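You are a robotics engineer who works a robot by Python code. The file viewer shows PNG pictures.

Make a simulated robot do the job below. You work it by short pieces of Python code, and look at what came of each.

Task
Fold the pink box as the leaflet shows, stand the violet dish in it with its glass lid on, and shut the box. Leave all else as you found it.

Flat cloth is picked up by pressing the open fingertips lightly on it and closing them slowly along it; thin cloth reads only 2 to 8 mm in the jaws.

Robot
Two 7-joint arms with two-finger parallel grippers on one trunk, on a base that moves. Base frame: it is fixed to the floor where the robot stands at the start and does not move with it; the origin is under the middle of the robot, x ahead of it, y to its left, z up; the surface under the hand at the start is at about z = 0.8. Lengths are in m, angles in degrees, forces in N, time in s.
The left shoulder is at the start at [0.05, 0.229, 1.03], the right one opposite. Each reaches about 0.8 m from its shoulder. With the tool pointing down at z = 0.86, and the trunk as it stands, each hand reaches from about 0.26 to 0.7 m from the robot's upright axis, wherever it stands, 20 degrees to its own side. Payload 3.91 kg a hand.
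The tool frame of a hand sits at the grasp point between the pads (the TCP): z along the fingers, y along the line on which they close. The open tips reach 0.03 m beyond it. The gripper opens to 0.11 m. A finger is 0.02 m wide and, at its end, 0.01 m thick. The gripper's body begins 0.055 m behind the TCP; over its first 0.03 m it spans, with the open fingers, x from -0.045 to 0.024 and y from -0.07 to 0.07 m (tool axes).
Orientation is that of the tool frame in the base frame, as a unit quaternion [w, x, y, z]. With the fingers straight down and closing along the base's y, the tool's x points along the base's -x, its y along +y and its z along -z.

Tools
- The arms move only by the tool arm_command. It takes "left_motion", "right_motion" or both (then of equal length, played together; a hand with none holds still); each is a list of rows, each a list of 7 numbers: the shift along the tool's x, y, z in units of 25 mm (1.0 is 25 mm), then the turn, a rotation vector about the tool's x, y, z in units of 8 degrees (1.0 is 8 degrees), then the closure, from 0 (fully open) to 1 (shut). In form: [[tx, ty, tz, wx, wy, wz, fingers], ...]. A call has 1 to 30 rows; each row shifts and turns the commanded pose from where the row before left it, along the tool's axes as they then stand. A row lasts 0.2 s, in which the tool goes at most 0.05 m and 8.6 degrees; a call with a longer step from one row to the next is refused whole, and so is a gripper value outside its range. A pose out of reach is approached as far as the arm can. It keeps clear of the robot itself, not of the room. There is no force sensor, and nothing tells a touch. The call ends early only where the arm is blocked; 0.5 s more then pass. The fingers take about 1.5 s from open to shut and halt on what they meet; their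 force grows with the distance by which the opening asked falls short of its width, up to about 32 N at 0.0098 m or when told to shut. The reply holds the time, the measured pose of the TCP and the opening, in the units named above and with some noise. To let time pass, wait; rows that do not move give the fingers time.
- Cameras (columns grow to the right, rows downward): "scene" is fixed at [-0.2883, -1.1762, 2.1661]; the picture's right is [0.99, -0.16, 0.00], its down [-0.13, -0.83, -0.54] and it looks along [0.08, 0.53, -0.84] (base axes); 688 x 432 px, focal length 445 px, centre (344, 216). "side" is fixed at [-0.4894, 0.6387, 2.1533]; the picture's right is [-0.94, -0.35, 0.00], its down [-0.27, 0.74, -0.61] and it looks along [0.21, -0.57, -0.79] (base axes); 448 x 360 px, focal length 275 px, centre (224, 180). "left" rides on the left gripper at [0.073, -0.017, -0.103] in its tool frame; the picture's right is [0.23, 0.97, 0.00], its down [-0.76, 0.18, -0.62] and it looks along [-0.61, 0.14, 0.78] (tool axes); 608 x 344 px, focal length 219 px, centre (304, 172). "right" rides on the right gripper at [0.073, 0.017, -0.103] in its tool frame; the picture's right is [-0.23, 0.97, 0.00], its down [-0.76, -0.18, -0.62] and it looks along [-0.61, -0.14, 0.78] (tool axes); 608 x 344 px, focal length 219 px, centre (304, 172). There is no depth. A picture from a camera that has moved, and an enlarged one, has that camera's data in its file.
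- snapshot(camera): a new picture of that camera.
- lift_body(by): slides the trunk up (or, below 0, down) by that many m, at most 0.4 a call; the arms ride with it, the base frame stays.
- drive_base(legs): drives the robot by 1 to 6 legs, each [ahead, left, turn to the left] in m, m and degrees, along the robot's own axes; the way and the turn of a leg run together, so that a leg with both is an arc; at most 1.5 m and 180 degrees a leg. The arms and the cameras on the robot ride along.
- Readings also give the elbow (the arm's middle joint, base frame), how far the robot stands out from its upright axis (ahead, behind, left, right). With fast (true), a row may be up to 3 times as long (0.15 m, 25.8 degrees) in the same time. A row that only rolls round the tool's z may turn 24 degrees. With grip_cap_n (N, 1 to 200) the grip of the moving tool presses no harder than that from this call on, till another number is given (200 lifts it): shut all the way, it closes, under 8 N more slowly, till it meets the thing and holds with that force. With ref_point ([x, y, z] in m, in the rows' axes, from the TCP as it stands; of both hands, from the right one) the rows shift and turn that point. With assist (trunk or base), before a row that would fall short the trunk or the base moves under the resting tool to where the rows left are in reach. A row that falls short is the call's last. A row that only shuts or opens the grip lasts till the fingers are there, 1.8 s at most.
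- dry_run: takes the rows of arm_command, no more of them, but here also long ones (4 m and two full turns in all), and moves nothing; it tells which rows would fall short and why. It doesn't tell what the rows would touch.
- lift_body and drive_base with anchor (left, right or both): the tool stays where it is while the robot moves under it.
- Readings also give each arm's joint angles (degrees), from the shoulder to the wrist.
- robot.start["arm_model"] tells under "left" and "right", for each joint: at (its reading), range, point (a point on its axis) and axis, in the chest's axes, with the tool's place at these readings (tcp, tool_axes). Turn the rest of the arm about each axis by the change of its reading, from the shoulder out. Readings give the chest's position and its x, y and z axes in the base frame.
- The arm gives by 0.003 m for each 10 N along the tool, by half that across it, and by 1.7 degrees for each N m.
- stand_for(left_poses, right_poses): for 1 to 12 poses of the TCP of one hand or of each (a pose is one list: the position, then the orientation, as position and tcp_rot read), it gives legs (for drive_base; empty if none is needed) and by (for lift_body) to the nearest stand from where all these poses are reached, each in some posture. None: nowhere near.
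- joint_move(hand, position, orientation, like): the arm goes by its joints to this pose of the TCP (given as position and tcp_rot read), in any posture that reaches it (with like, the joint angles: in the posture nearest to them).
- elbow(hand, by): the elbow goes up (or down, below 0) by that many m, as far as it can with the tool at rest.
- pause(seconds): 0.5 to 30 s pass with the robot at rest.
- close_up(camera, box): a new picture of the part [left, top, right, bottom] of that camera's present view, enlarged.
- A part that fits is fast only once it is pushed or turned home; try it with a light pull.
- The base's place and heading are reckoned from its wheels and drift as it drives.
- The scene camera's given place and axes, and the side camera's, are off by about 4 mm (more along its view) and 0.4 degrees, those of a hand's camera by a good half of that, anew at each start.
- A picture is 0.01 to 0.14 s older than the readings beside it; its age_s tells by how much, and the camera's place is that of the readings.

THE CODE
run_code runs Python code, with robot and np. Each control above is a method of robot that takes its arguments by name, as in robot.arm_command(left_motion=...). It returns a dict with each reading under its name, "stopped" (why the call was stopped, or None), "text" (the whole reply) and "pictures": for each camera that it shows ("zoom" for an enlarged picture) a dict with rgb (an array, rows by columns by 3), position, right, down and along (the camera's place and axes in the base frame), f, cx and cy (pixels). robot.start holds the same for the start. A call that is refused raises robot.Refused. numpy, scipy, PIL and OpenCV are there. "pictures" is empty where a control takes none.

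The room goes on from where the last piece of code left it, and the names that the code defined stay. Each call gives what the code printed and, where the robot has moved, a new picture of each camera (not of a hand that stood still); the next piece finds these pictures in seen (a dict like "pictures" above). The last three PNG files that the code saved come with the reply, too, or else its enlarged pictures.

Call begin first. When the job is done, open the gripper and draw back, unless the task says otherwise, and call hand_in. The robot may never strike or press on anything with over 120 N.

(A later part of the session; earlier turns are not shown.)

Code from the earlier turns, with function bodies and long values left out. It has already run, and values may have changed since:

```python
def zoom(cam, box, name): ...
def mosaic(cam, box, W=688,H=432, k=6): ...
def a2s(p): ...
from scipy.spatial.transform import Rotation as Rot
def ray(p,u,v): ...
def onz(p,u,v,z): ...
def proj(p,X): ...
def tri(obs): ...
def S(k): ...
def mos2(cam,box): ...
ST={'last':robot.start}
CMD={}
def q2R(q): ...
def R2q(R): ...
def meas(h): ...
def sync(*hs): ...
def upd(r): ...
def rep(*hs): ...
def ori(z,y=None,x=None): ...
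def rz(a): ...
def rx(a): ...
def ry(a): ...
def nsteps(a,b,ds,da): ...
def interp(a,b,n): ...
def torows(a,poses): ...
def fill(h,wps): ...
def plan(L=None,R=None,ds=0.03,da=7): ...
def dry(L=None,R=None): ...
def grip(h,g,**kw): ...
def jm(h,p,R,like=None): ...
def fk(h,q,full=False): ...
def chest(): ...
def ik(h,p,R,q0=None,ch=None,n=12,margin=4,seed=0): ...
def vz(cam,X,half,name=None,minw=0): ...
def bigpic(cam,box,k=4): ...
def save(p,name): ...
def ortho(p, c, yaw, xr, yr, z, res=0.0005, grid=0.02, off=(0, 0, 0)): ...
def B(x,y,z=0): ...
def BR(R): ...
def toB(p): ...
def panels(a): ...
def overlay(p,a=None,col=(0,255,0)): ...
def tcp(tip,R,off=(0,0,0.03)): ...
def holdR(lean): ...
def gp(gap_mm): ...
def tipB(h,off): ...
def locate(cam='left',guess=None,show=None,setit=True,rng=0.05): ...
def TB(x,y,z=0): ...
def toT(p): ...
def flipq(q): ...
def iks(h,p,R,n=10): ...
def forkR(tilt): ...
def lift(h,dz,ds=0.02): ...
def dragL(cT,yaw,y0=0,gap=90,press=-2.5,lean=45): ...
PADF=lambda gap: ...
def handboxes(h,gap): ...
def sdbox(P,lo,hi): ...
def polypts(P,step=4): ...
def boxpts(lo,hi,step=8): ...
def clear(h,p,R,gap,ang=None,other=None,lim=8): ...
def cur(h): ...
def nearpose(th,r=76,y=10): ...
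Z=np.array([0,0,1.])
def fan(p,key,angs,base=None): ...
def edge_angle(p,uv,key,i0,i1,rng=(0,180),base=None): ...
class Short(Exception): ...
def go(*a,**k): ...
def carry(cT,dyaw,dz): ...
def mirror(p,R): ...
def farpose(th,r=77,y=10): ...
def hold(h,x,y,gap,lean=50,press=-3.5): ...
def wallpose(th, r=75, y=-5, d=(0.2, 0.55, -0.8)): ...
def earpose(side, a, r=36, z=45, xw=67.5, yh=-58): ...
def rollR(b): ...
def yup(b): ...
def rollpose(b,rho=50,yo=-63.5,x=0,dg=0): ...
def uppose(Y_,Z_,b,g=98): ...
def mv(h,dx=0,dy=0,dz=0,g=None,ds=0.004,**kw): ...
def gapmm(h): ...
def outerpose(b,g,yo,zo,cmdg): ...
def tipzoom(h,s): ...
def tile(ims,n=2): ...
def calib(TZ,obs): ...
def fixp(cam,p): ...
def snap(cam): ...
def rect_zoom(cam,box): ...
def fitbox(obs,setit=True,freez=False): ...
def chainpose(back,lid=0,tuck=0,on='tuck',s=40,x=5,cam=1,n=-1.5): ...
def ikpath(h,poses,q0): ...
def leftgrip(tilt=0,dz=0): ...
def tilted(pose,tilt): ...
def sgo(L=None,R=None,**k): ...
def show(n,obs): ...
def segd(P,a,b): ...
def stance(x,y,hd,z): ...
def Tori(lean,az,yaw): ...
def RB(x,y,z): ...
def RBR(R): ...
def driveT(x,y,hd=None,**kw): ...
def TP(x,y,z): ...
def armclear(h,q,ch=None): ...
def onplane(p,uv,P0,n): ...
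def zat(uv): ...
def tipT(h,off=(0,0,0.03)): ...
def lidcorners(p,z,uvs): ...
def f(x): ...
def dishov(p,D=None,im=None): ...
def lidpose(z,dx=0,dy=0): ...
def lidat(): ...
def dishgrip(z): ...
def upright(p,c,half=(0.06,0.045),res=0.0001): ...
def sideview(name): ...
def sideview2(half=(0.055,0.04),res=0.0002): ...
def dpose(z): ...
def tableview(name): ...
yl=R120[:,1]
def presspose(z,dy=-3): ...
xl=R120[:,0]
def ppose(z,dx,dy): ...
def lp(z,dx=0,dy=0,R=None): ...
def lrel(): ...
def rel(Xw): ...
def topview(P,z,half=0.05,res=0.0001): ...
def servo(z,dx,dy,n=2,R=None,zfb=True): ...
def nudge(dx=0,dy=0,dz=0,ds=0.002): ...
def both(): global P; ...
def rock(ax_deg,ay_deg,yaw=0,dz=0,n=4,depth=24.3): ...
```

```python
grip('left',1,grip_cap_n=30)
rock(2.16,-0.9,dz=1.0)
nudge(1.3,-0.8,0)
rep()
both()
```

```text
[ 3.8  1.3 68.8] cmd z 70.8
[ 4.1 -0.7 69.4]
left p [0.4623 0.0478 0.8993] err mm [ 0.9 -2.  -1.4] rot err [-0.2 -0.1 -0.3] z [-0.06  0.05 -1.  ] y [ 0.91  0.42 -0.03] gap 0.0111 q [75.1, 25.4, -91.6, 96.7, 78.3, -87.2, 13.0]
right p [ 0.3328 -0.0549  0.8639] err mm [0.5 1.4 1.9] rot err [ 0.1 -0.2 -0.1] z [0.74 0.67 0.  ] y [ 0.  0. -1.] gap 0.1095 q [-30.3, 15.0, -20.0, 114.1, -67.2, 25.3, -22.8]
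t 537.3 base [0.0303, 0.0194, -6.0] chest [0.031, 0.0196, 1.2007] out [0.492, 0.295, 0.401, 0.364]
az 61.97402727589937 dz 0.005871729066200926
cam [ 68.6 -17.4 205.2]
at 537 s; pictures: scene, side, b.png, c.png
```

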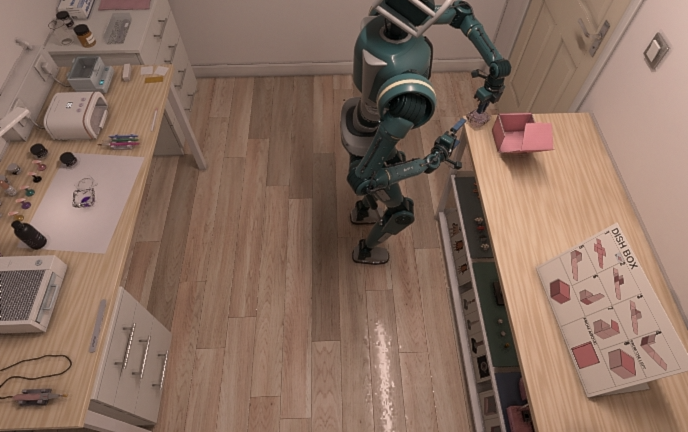

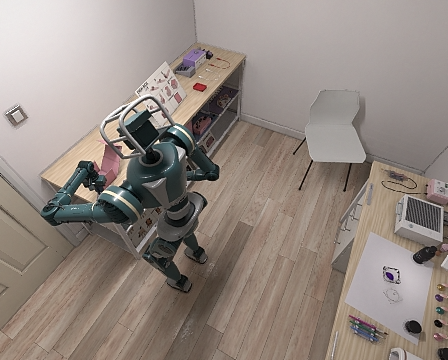

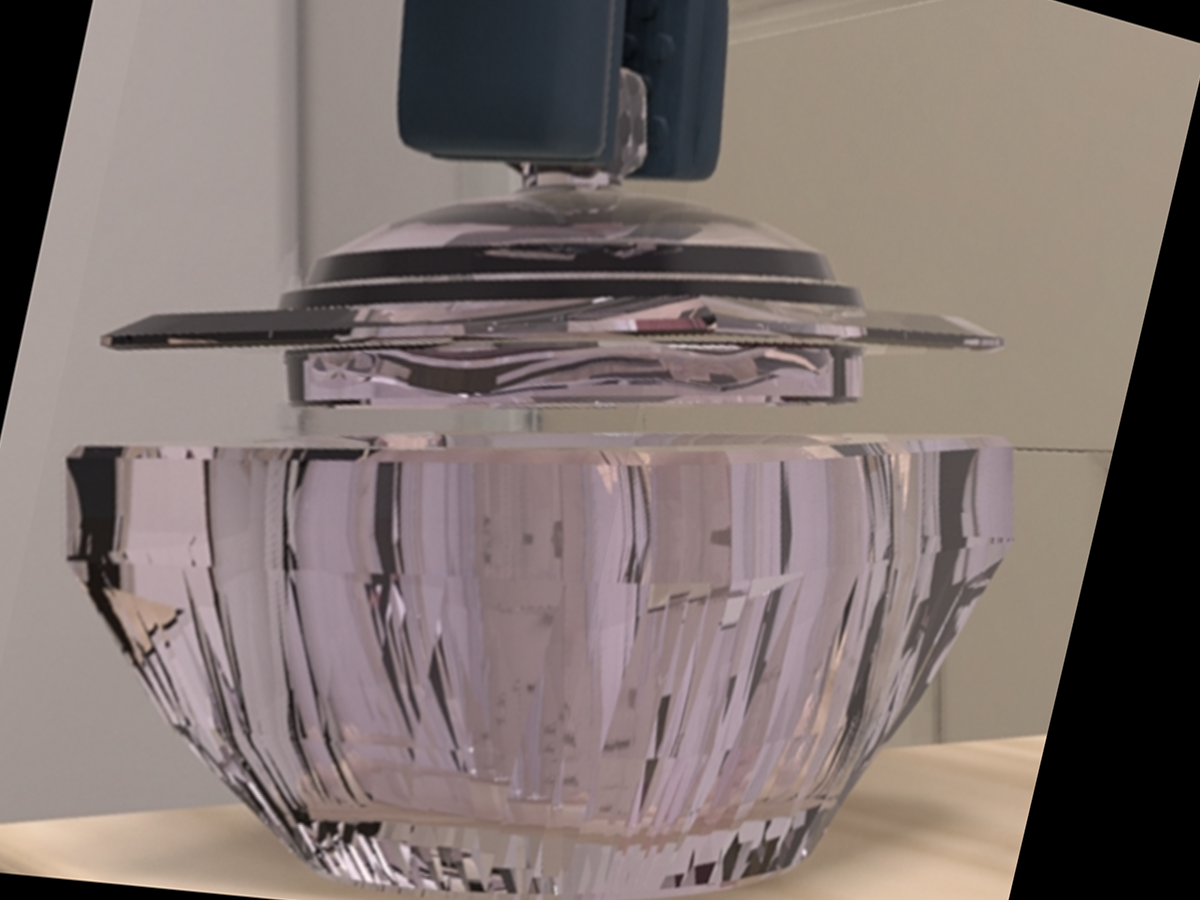

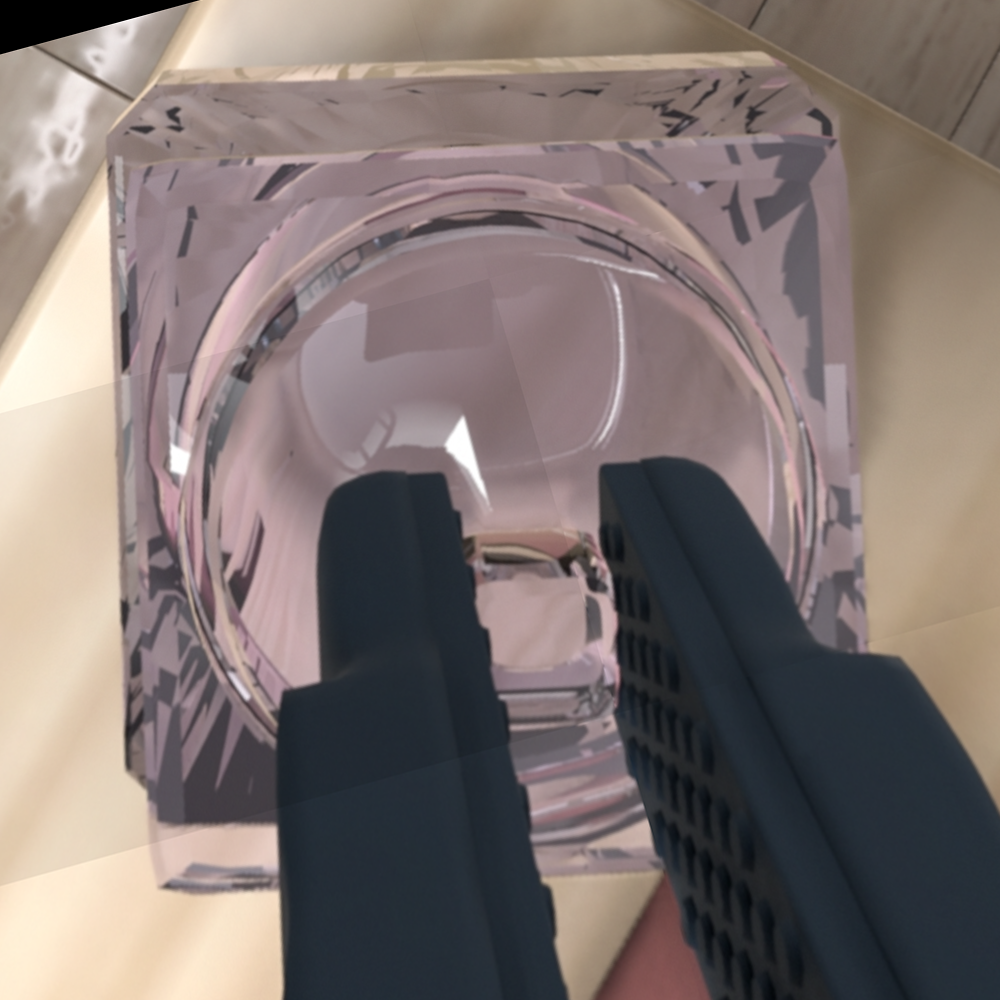

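```python
nudge(1.6,-0.3,-2.5)
rep()
both()
```

```text
[ 6.4 -0.5 66.1]
left p [0.4615 0.05   0.896 ] err mm [ 1.  -1.2 -2.2] rot err [-0.2 -0.1 -0.3] z [-0.06  0.05 -1.  ] y [ 0.91  0.42 -0.03] gap 0.0111 q [74.8, 25.7, -91.8, 97.0, 77.9, -86.9, 12.9]
right p [ 0.3328 -0.0549  0.8639] err mm [0.5 1.4 1.9] rot err [ 0.1 -0.2 -0.1] z [0.74 0.67 0.  ] y [ 0.  0. -1.] gap 0.1095 q [-30.3, 15.0, -20.0, 114.1, -67.2, 25.3, -22.8]
t 538.0 base [0.0303, 0.0194, -6.0] chest [0.0309, 0.0196, 1.2008] out [0.491, 0.295, 0.403, 0.364]
az 61.97402727589937 dz 0.005871729066200926
cam [ 70.6 -17.3 202.6]
at 538 s; pictures: scene, side, b.png, c.png
```

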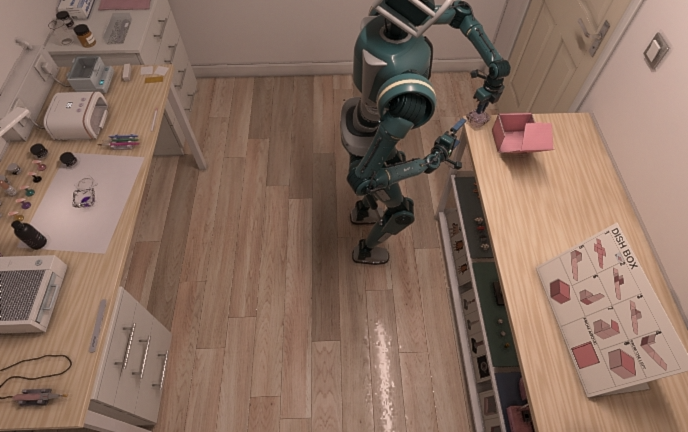

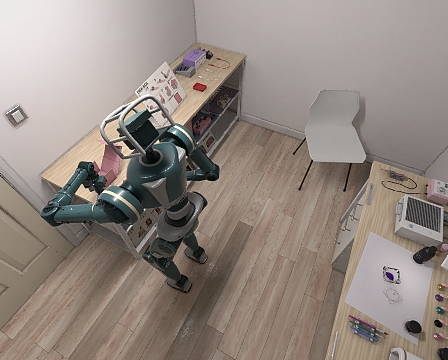

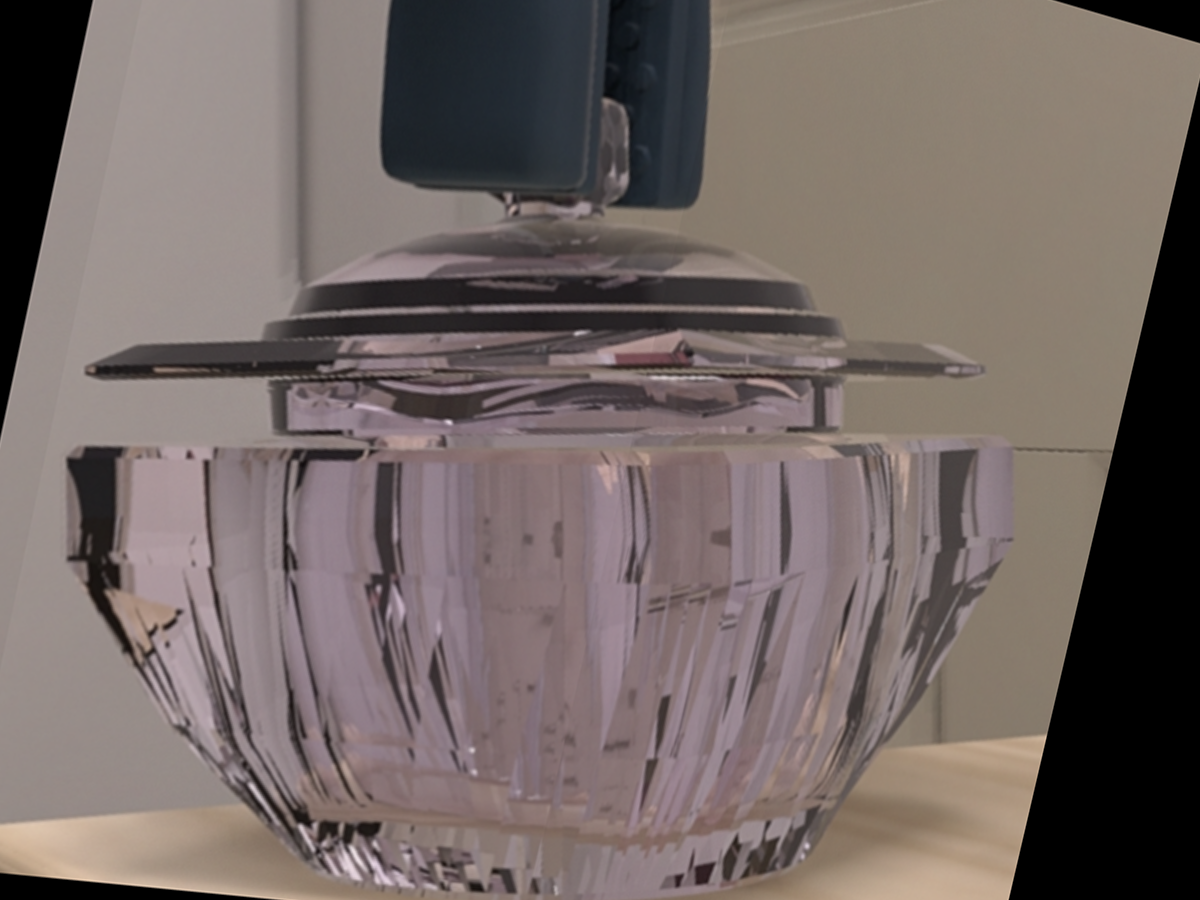

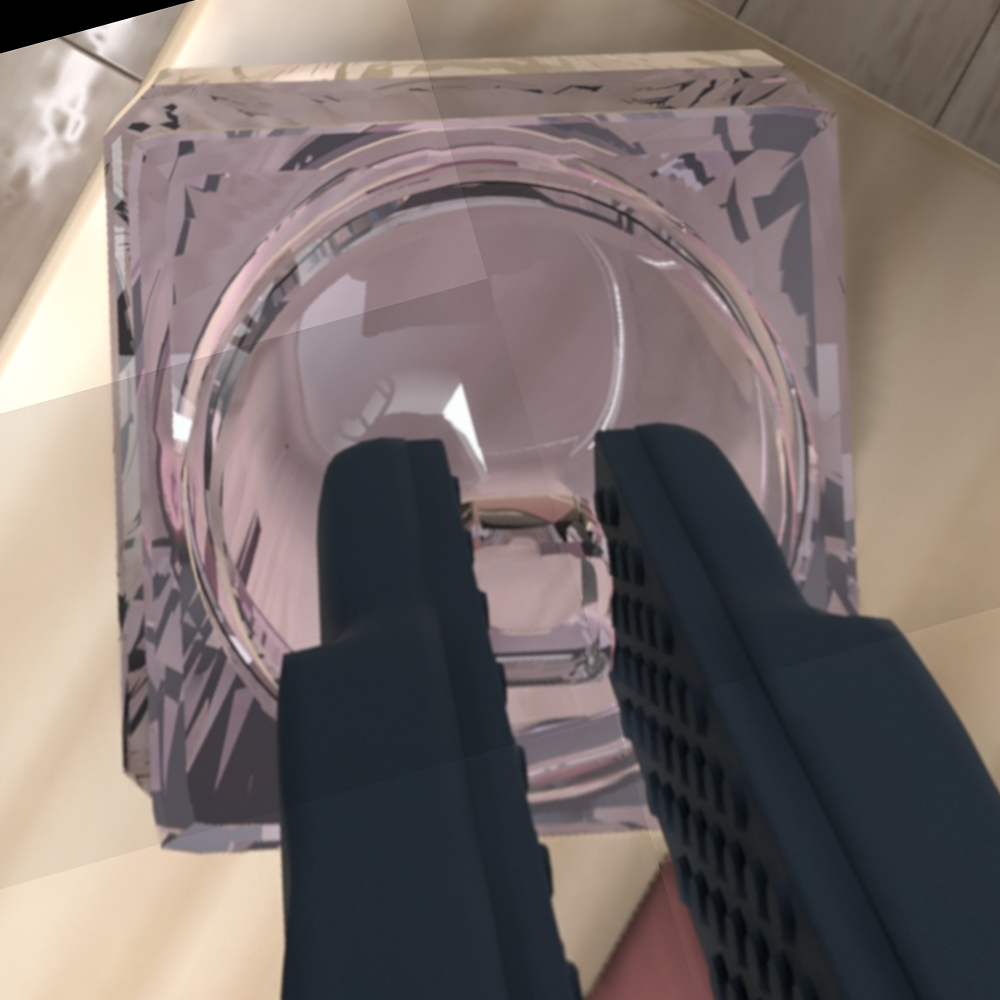

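```python
nudge(0,-0.7,0)
print(ST['last']['left_joint angles'])
r=upd(robot.lift_body(by=-0.004));print(lrel());print(r['text'][:600])
rep()
both()
```

```text
[ 6.6 -0.6 66.1]
[74.8, 25.7, -91.8, 97.0, 77.9, -86.9, 12.9]
[ 6.3 -0.8 65.7]
clock: 539.0
left_position: [0.4612, 0.0497, 0.8956]
left_tcp_rot: [-0.037, 0.538, 0.842, 0.008]
left_finger_gap: 0.0111
left_joint angles: [75.6, 25.5, -92.4, 97.0, 78.4, -86.8, 13.3]
left_elbow: [0.3975, 0.326, 1.1248]
right_position: [0.3328, -0.0545, 0.8609]
right_tcp_rot: [0.647, -0.645, 0.286, -0.29]
right_finger_gap: 0.1095
right_joint angles: [-30.3, 14.9, -20.0, 114.0, -67.1, 25.5, -23.0]
right_elbow: [-0.0851, -0.2746, 0.9304]
trunk travel left (down, up): [-0.416, 0.087]
robot x, y, heading: [0.0303, 0.0194, -6.0]
stands out: [0.491, 0.295, 0.402, 0.363]
chest position: [0.0316, 0.0
left p [0.4612 0.0497 0.8956] err mm [ 1.4 -1.2 -2.6] rot err [ 0.  -0.2 -0.2] z [-0.05  0.05 -1.  ] y [ 0.91  0.42 -0.03] gap 0.0111 q [75.6, 25.5, -92.4, 97.0, 78.4, -86.8, 13.3]
right p [ 0.3328 -0.0545  0.8609] err mm [ 0.5  1.8 -1.1] rot err [ 0.  -0.4 -0.1] z [0.74 0.67 0.  ] y [ 0.01  0.   -1.  ] gap 0.1095 q [-30.3, 14.9, -20.0, 114.0, -67.1, 25.5, -23.0]
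t 539.0 base [0.0303, 0.0194, -6.0] chest [0.0316, 0.02, 1.1985] out [0.491, 0.295, 0.402, 0.363]
az 62.07429017642063 dz 0.0021705334380529573
cam [ 68.7 -18.4 202.5]
at 539 s; pictures: scene, right, side, b.png, c.png
```

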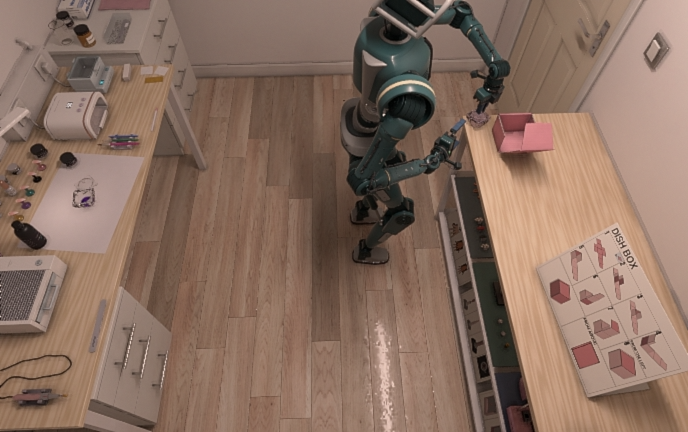

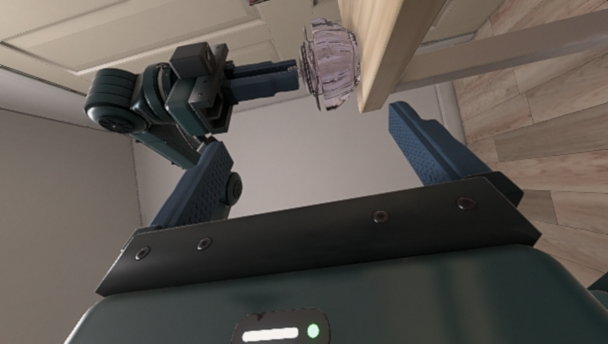

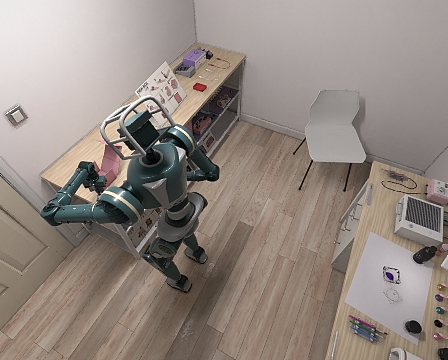

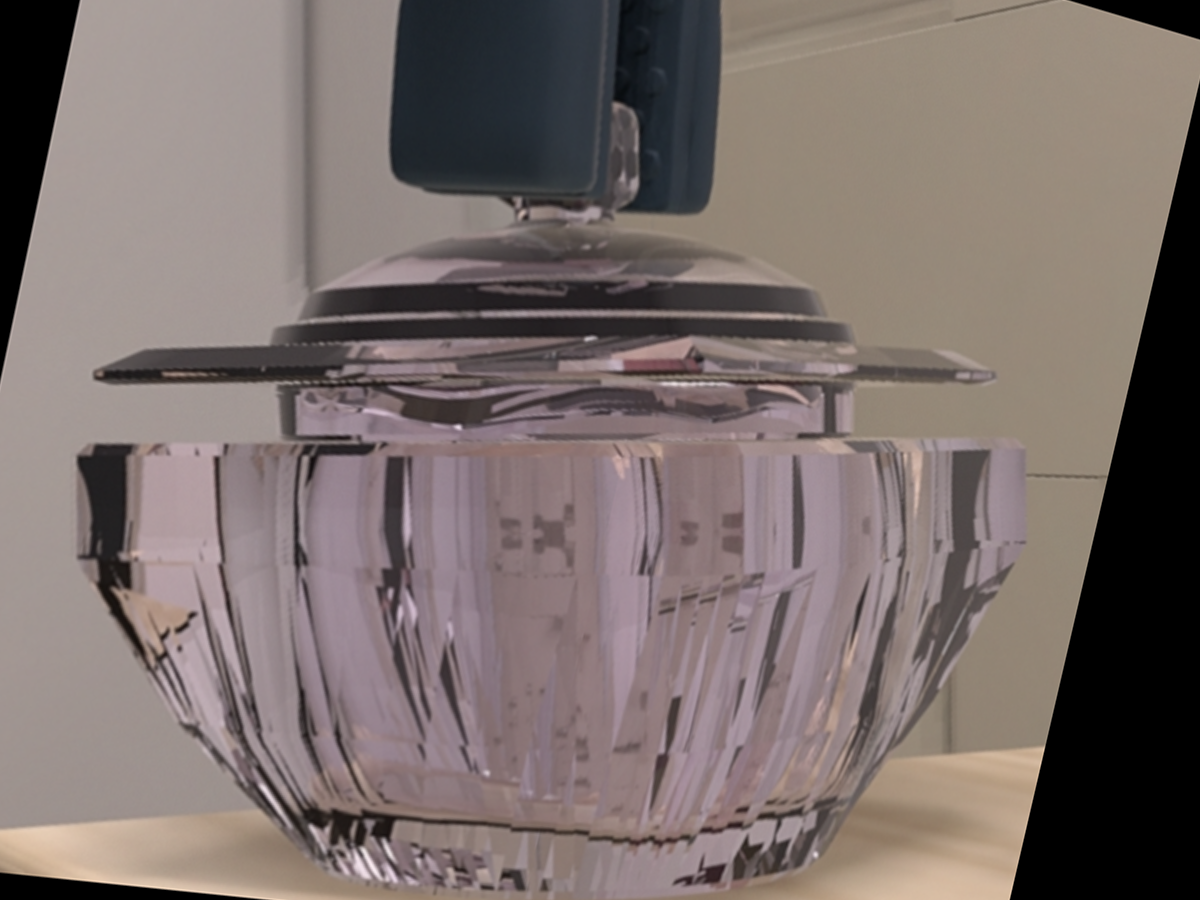

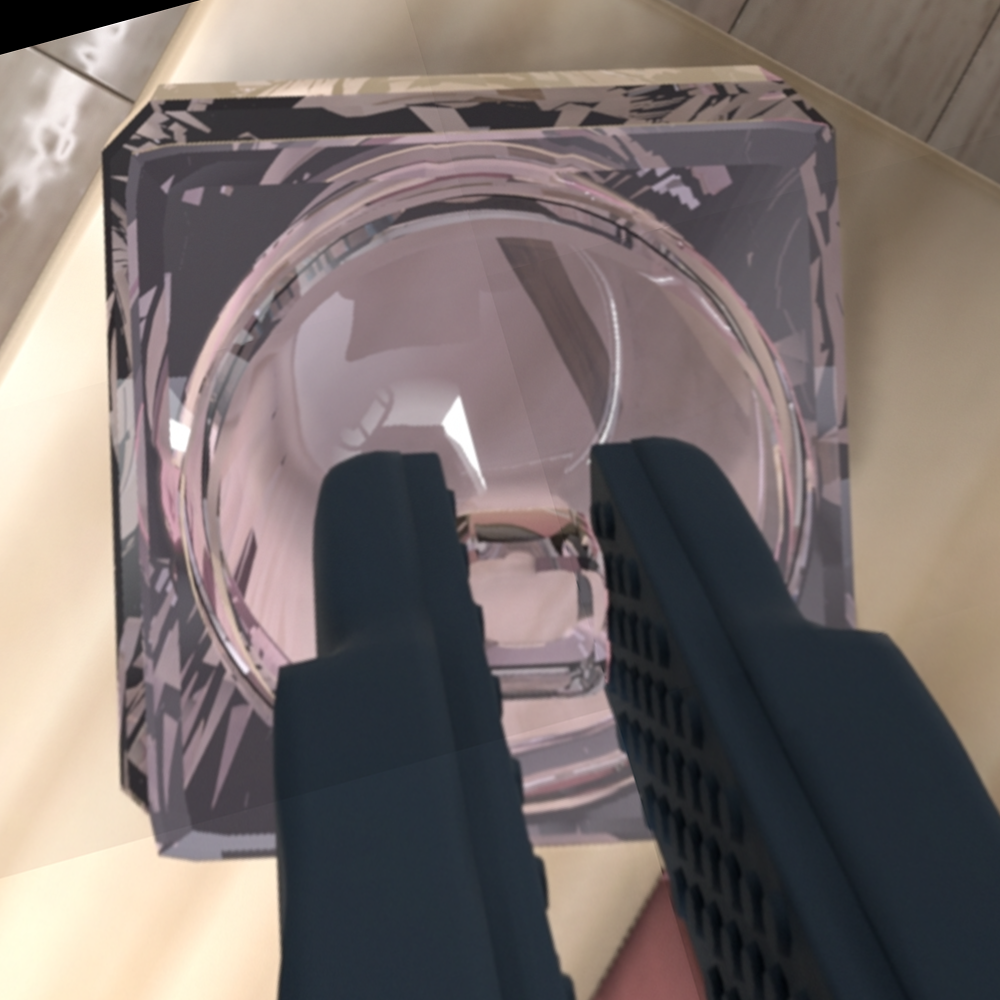

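```python
for h in CMD: CMD[h][0]=CMD[h][0]-[0,0,0.004]
nudge(0,-0.5,1.0);nudge(0,-0.7,0);nudge(0,-0.7,0)
rep()
both()
```

```text
[ 5.1 -2.1 66.1]
[ 5.  -2.1 66. ]
[ 4.9 -2.3 66. ]
left p [0.4603 0.0478 0.8959] err mm [ 2.2 -2.4  0.7] rot err [ 0.2 -0.4 -0. ] z [-0.05  0.06 -1.  ] y [ 0.91  0.42 -0.02] gap 0.0111 q [75.6, 25.4, -92.4, 97.2, 78.2, -86.9, 13.6]
right p [ 0.333  -0.0545  0.8607] err mm [0.7 1.8 2.7] rot err [ 0.  -0.4 -0.1] z [0.74 0.67 0.  ] y [ 0.01  0.   -1.  ] gap 0.1095 q [-30.3, 14.9, -20.0, 114.0, -67.1, 25.4, -23.0]
t 540.1 base [0.0303, 0.0194, -6.0] chest [0.0318, 0.0201, 1.1984] out [0.49, 0.295, 0.401, 0.363]
az 62.091590559328274 dz 0.0019705334380529793
cam [ 68.9 -18.4 201.2]
at 540 s; pictures: scene, side, b.png, c.png
```

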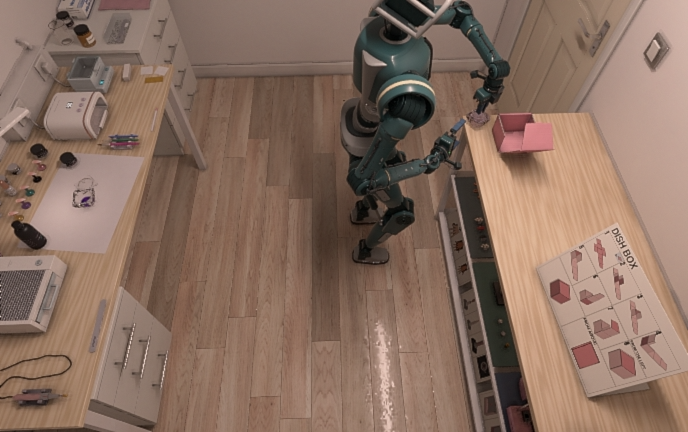

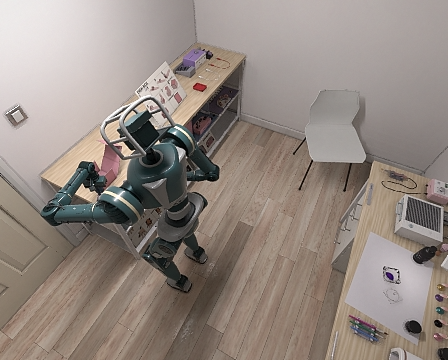

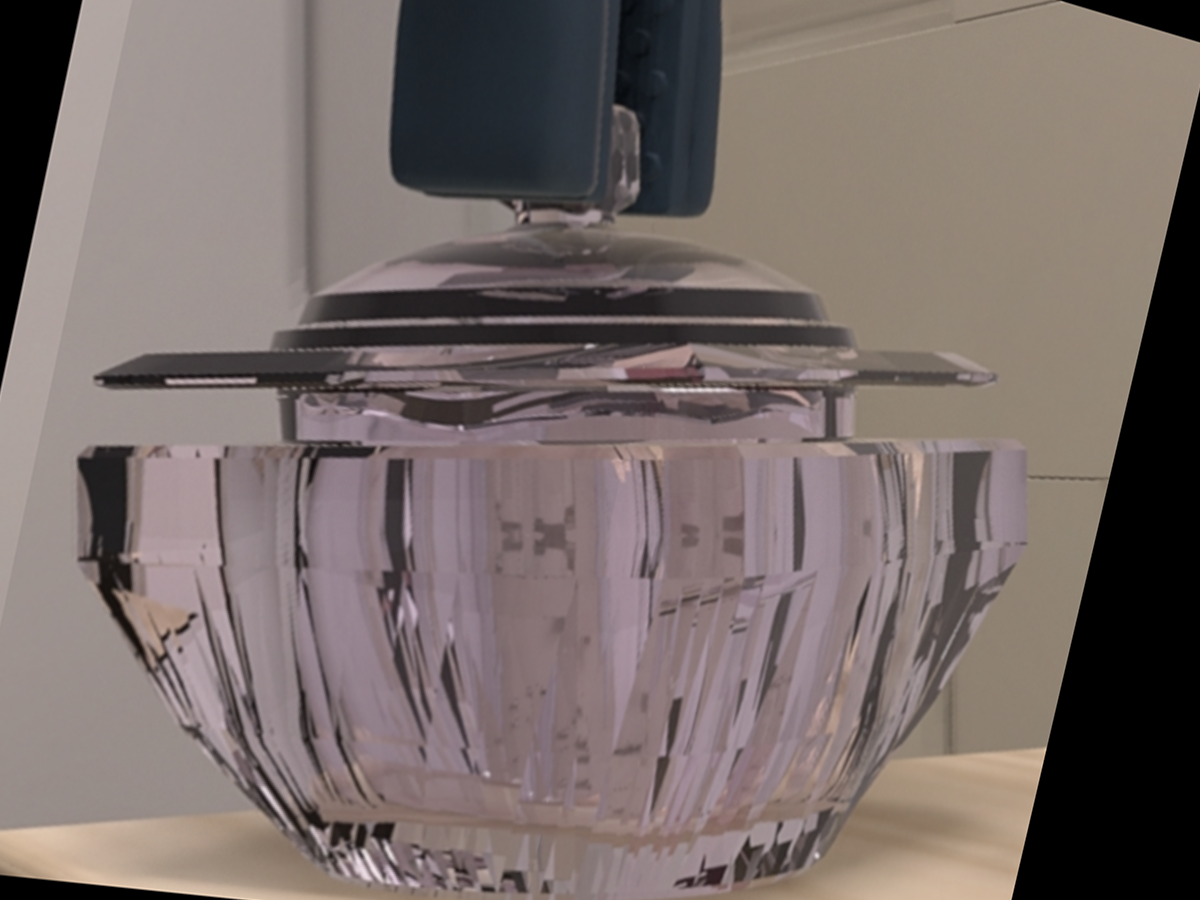

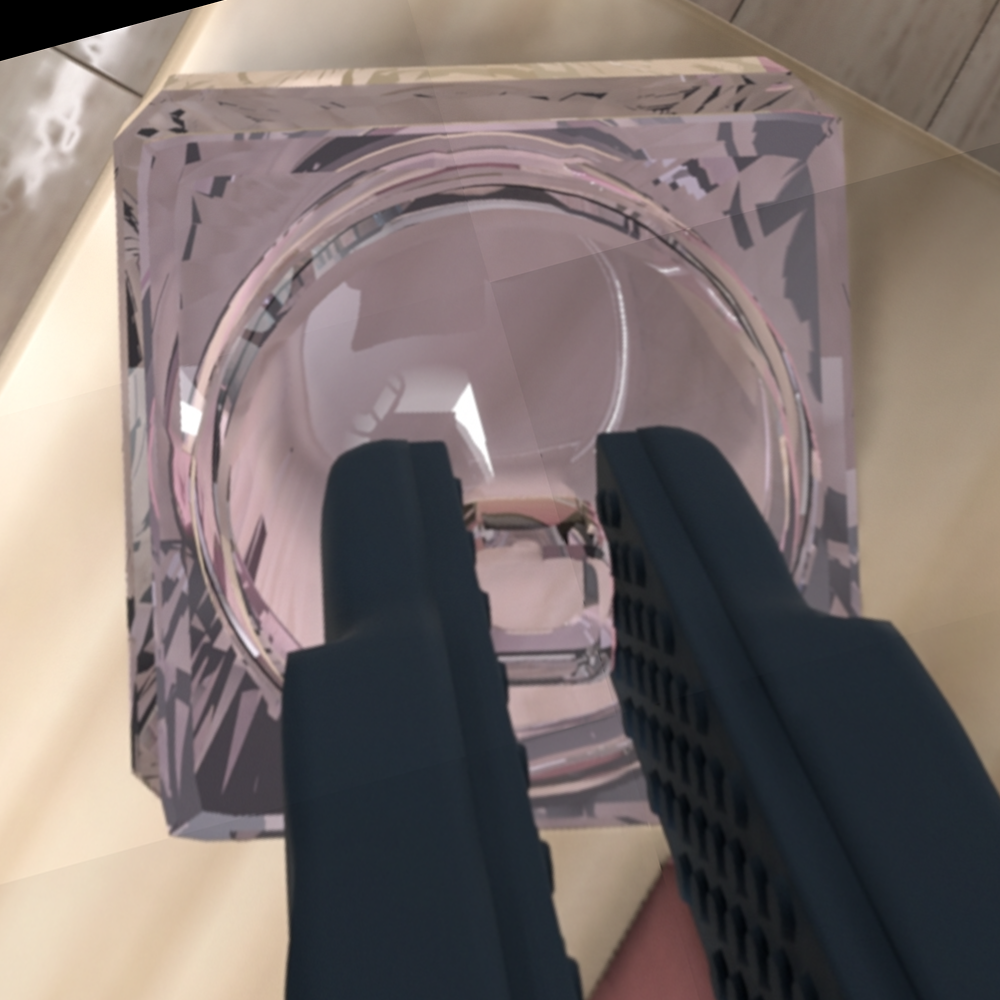

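```python
nudge(-0.8,-0.6,0);tableview('a.png');nudge(-0.8,-0.6,0)
rep()
both()
```

```text
[ 5.2 -1.9 64.3]
az 62.12621345304678 dz 0.0020705334380529683
[ 4.9 -1.9 64.5]
left p [0.4608 0.0479 0.8944] err mm [ 3.2 -0.4 -0.8] rot err [ 0.1 -0.1 -0.3] z [-0.06  0.05 -1.  ] y [ 0.91  0.42 -0.03] gap 0.0111 q [75.4, 25.3, -92.4, 97.1, 78.2, -86.8, 13.6]
right p [ 0.3331 -0.0544  0.8607] err mm [0.8 1.9 2.7] rot err [ 0.  -0.4 -0.1] z [0.74 0.67 0.  ] y [ 0.01  0.   -1.  ] gap 0.1095 q [-30.3, 14.9, -20.0, 114.0, -67.1, 25.4, -23.0]
t 541.1 base [0.0303, 0.0194, -6.0] chest [0.0309, 0.0203, 1.1981] out [0.49, 0.295, 0.401, 0.364]
az 62.11400453880876 dz 0.0020705334380529683
cam [ 69.2 -19.  200.1]
at 541 s; pictures: scene, side, a.png, b.png, c.png
```

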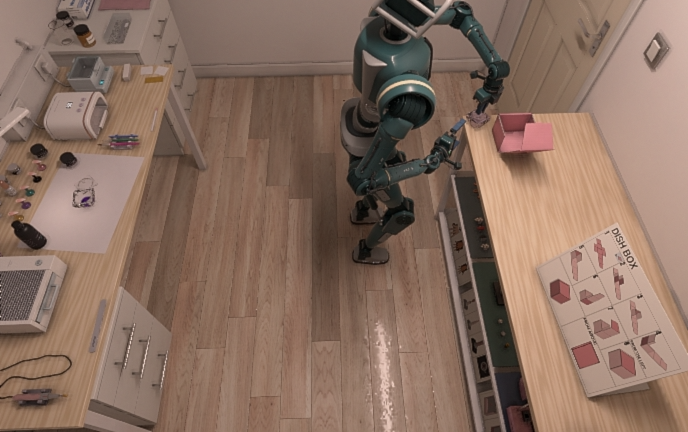

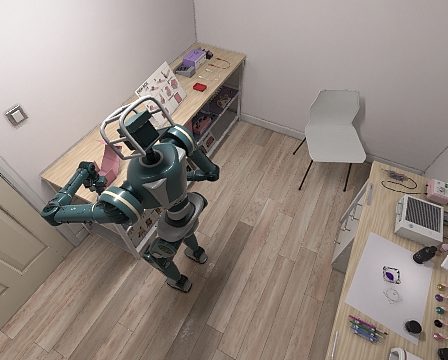

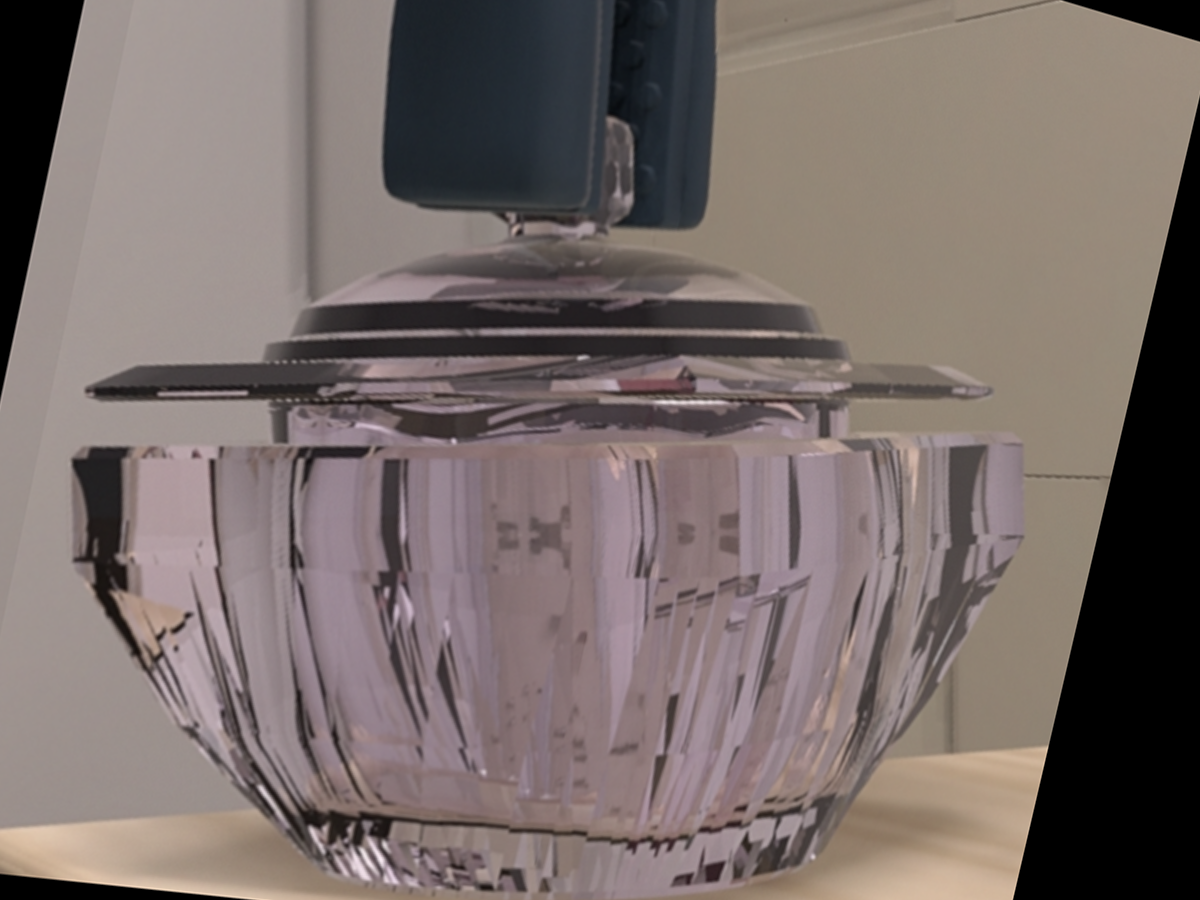

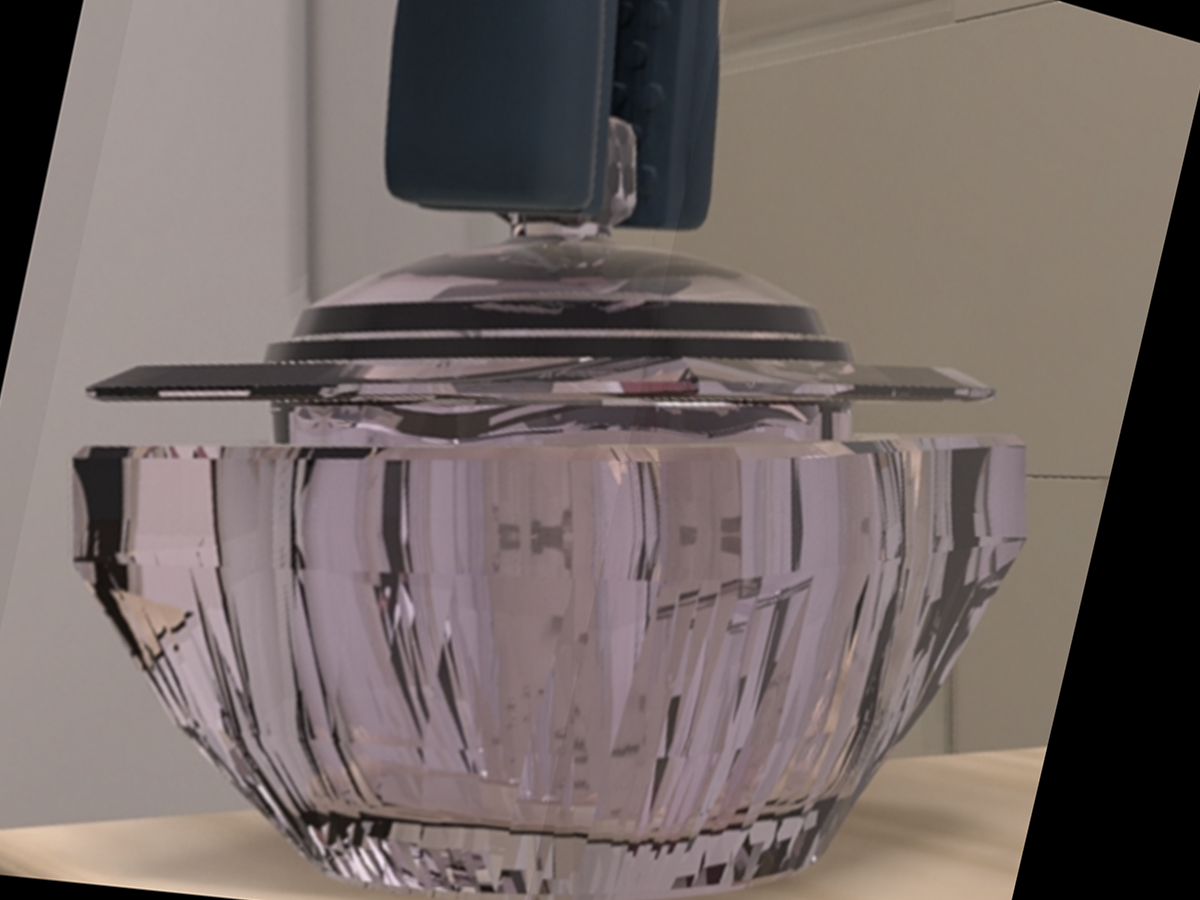

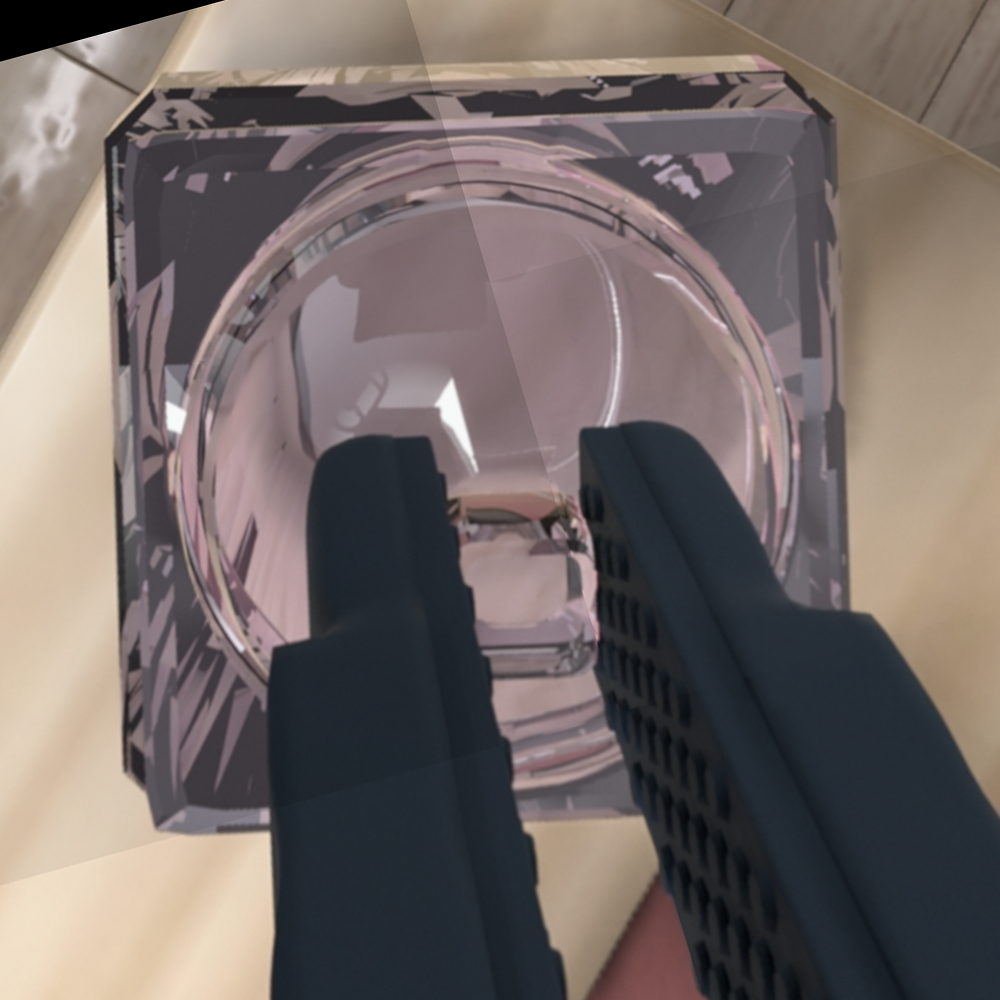

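```python
nudge(1.4,1.6,-1.0);nudge(0,0,-2);tableview('a.png');nudge(0,0,-2);nudge(0,0,-2)
rep()
tableview('b.png')
```

```text
[ 4.9 -1.4 64.2]
[ 4.9 -1.4 64.2]
az 62.086499594319875 dz 0.0021705334380529573
[ 6.4 -2.3 63.8]
[ 6.3 -2.3 63.7]
left p [0.4598 0.0492 0.8936] err mm [ 1.3 -1.   5.4] rot err [-0.1 -0.2 -0.2] z [-0.05  0.05 -1.  ] y [ 0.91  0.42 -0.03] gap 0.0111 q [75.2, 25.5, -92.3, 97.0, 78.0, -86.6, 13.3]
right p [ 0.3316 -0.0535  0.8596] err mm [-0.7  2.8  1.6] rot err [ 0.  -0.4 -0.1] z [0.74 0.67 0.  ] y [ 0.01  0.   -1.  ] gap 0.1095 q [-30.3, 14.8, -19.9, 113.8, -67.0, 25.6, -23.1]
t 542.9 base [0.0304, 0.0194, -6.0] chest [0.0308, 0.0191, 1.1984] out [0.49, 0.295, 0.402, 0.363]
az 62.00516236800245 dz 0.0018705334380529903
at 543 s; pictures: scene, side, a.png, b.png
```

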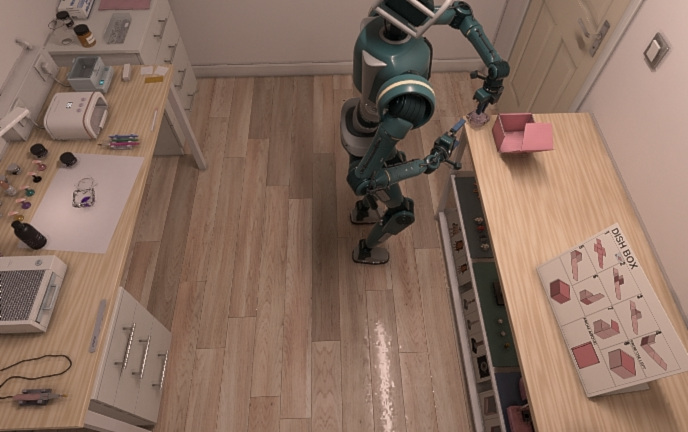

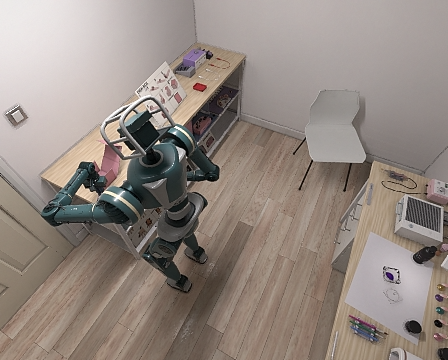

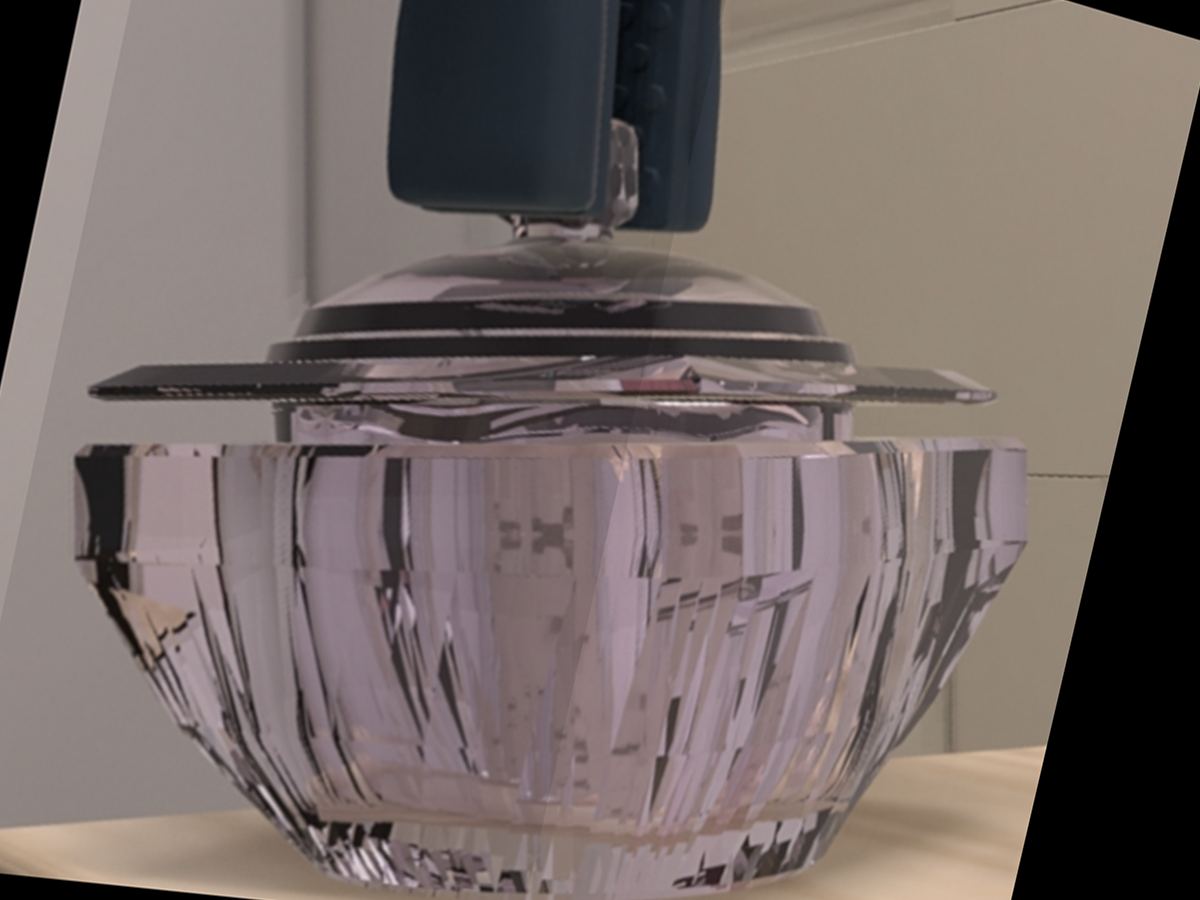

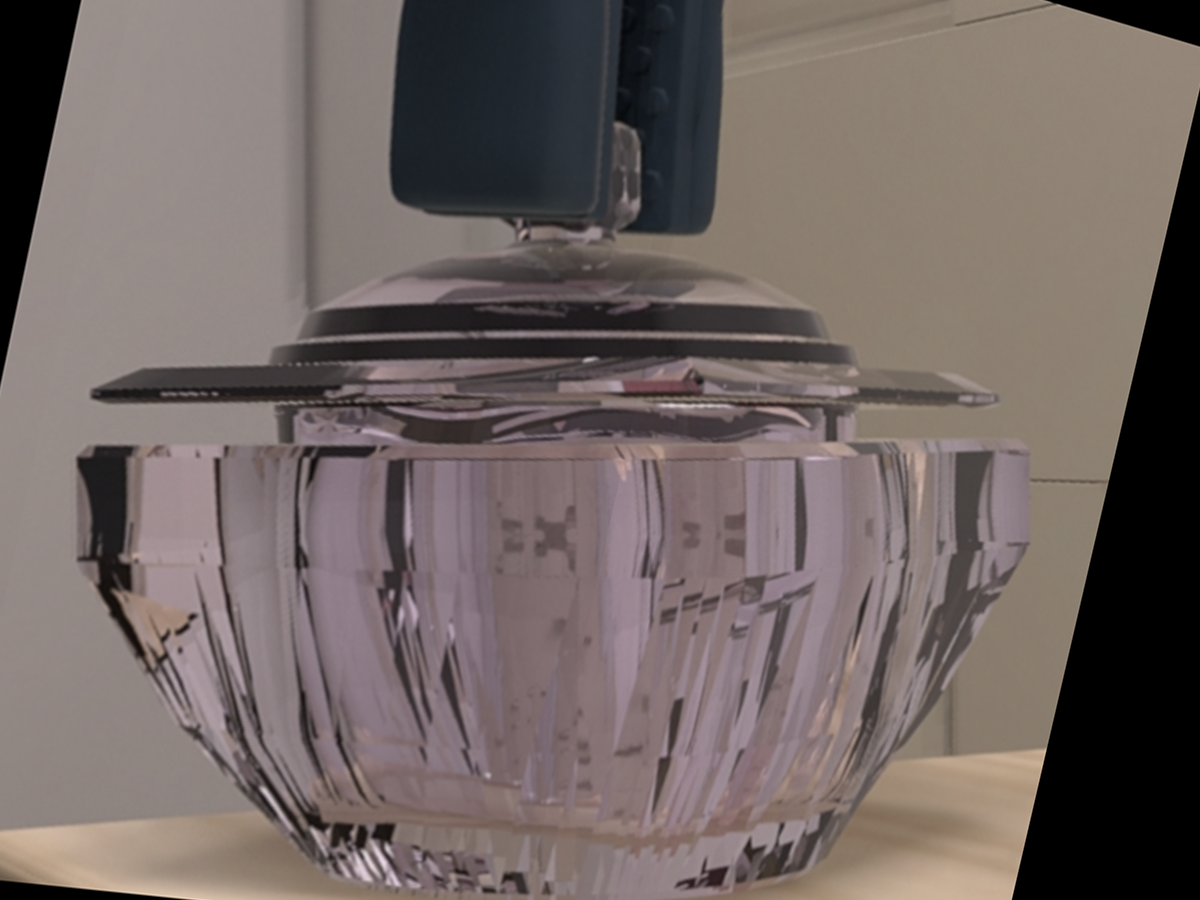

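```python
nudge(0,0,-2);nudge(0,0,-2.5);robot.pause(seconds=1)
rep()
tableview('a.png')
nudge(0,0,4);nudge(0,0,5);rep()
tableview('b.png')
```

```text
[ 6.3 -2.2 63.6]
[ 6.3 -2.3 63.5]
left p [0.4598 0.0492 0.8934] err mm [ 1.3 -1.   9.7] rot err [-0.1 -0.4 -0.2] z [-0.05  0.05 -1.  ] y [ 0.91  0.42 -0.02] gap 0.0111 q [75.1, 25.4, -92.3, 96.9, 77.9, -86.6, 13.3]
right p [ 0.3314 -0.0536  0.86  ] err mm [-0.9  2.7  2. ] rot err [ 0.  -0.4 -0.1] z [0.74 0.67 0.  ] y [ 0.01  0.   -1.  ] gap 0.1095 q [-30.3, 14.8, -19.9, 113.8, -67.0, 25.6, -23.1]
t 543.7 base [0.0303, 0.0194, -6.0] chest [0.0296, 0.0199, 1.1981] out [0.49, 0.295, 0.401, 0.363]
az 61.953393877021725 dz 0.0022705334380529463
[ 6.4 -2.5 63.1]
[ 6.5 -2.5 63.2]
left p [0.4596 0.0493 0.8931] err mm [ 1.1 -0.9  0.4] rot err [-0.1 -0.2 -0.2] z [-0.05  0.05 -1.  ] y [ 0.91  0.42 -0.03] gap 0.0111 q [75.1, 25.6, -92.2, 97.2, 77.9, -86.6, 13.4]
right p [ 0.3344 -0.054   0.8594] err mm [2.1 2.3 1.4] rot err [ 0.1 -0.2 -0.1] z [0.74 0.67 0.  ] y [ 0.  0. -1.] gap 0.1095 q [-30.3, 14.9, -20.0, 113.9, -67.1, 25.5, -23.0]
t 546.2 base [0.0304, 0.0194, -6.1] chest [0.0305, 0.0193, 1.198] out [0.49, 0.295, 0.402, 0.363]
az 61.87511295585101 dz 0.0014717290662008553
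at 546 s; pictures: scene, side, a.png, b.png
```

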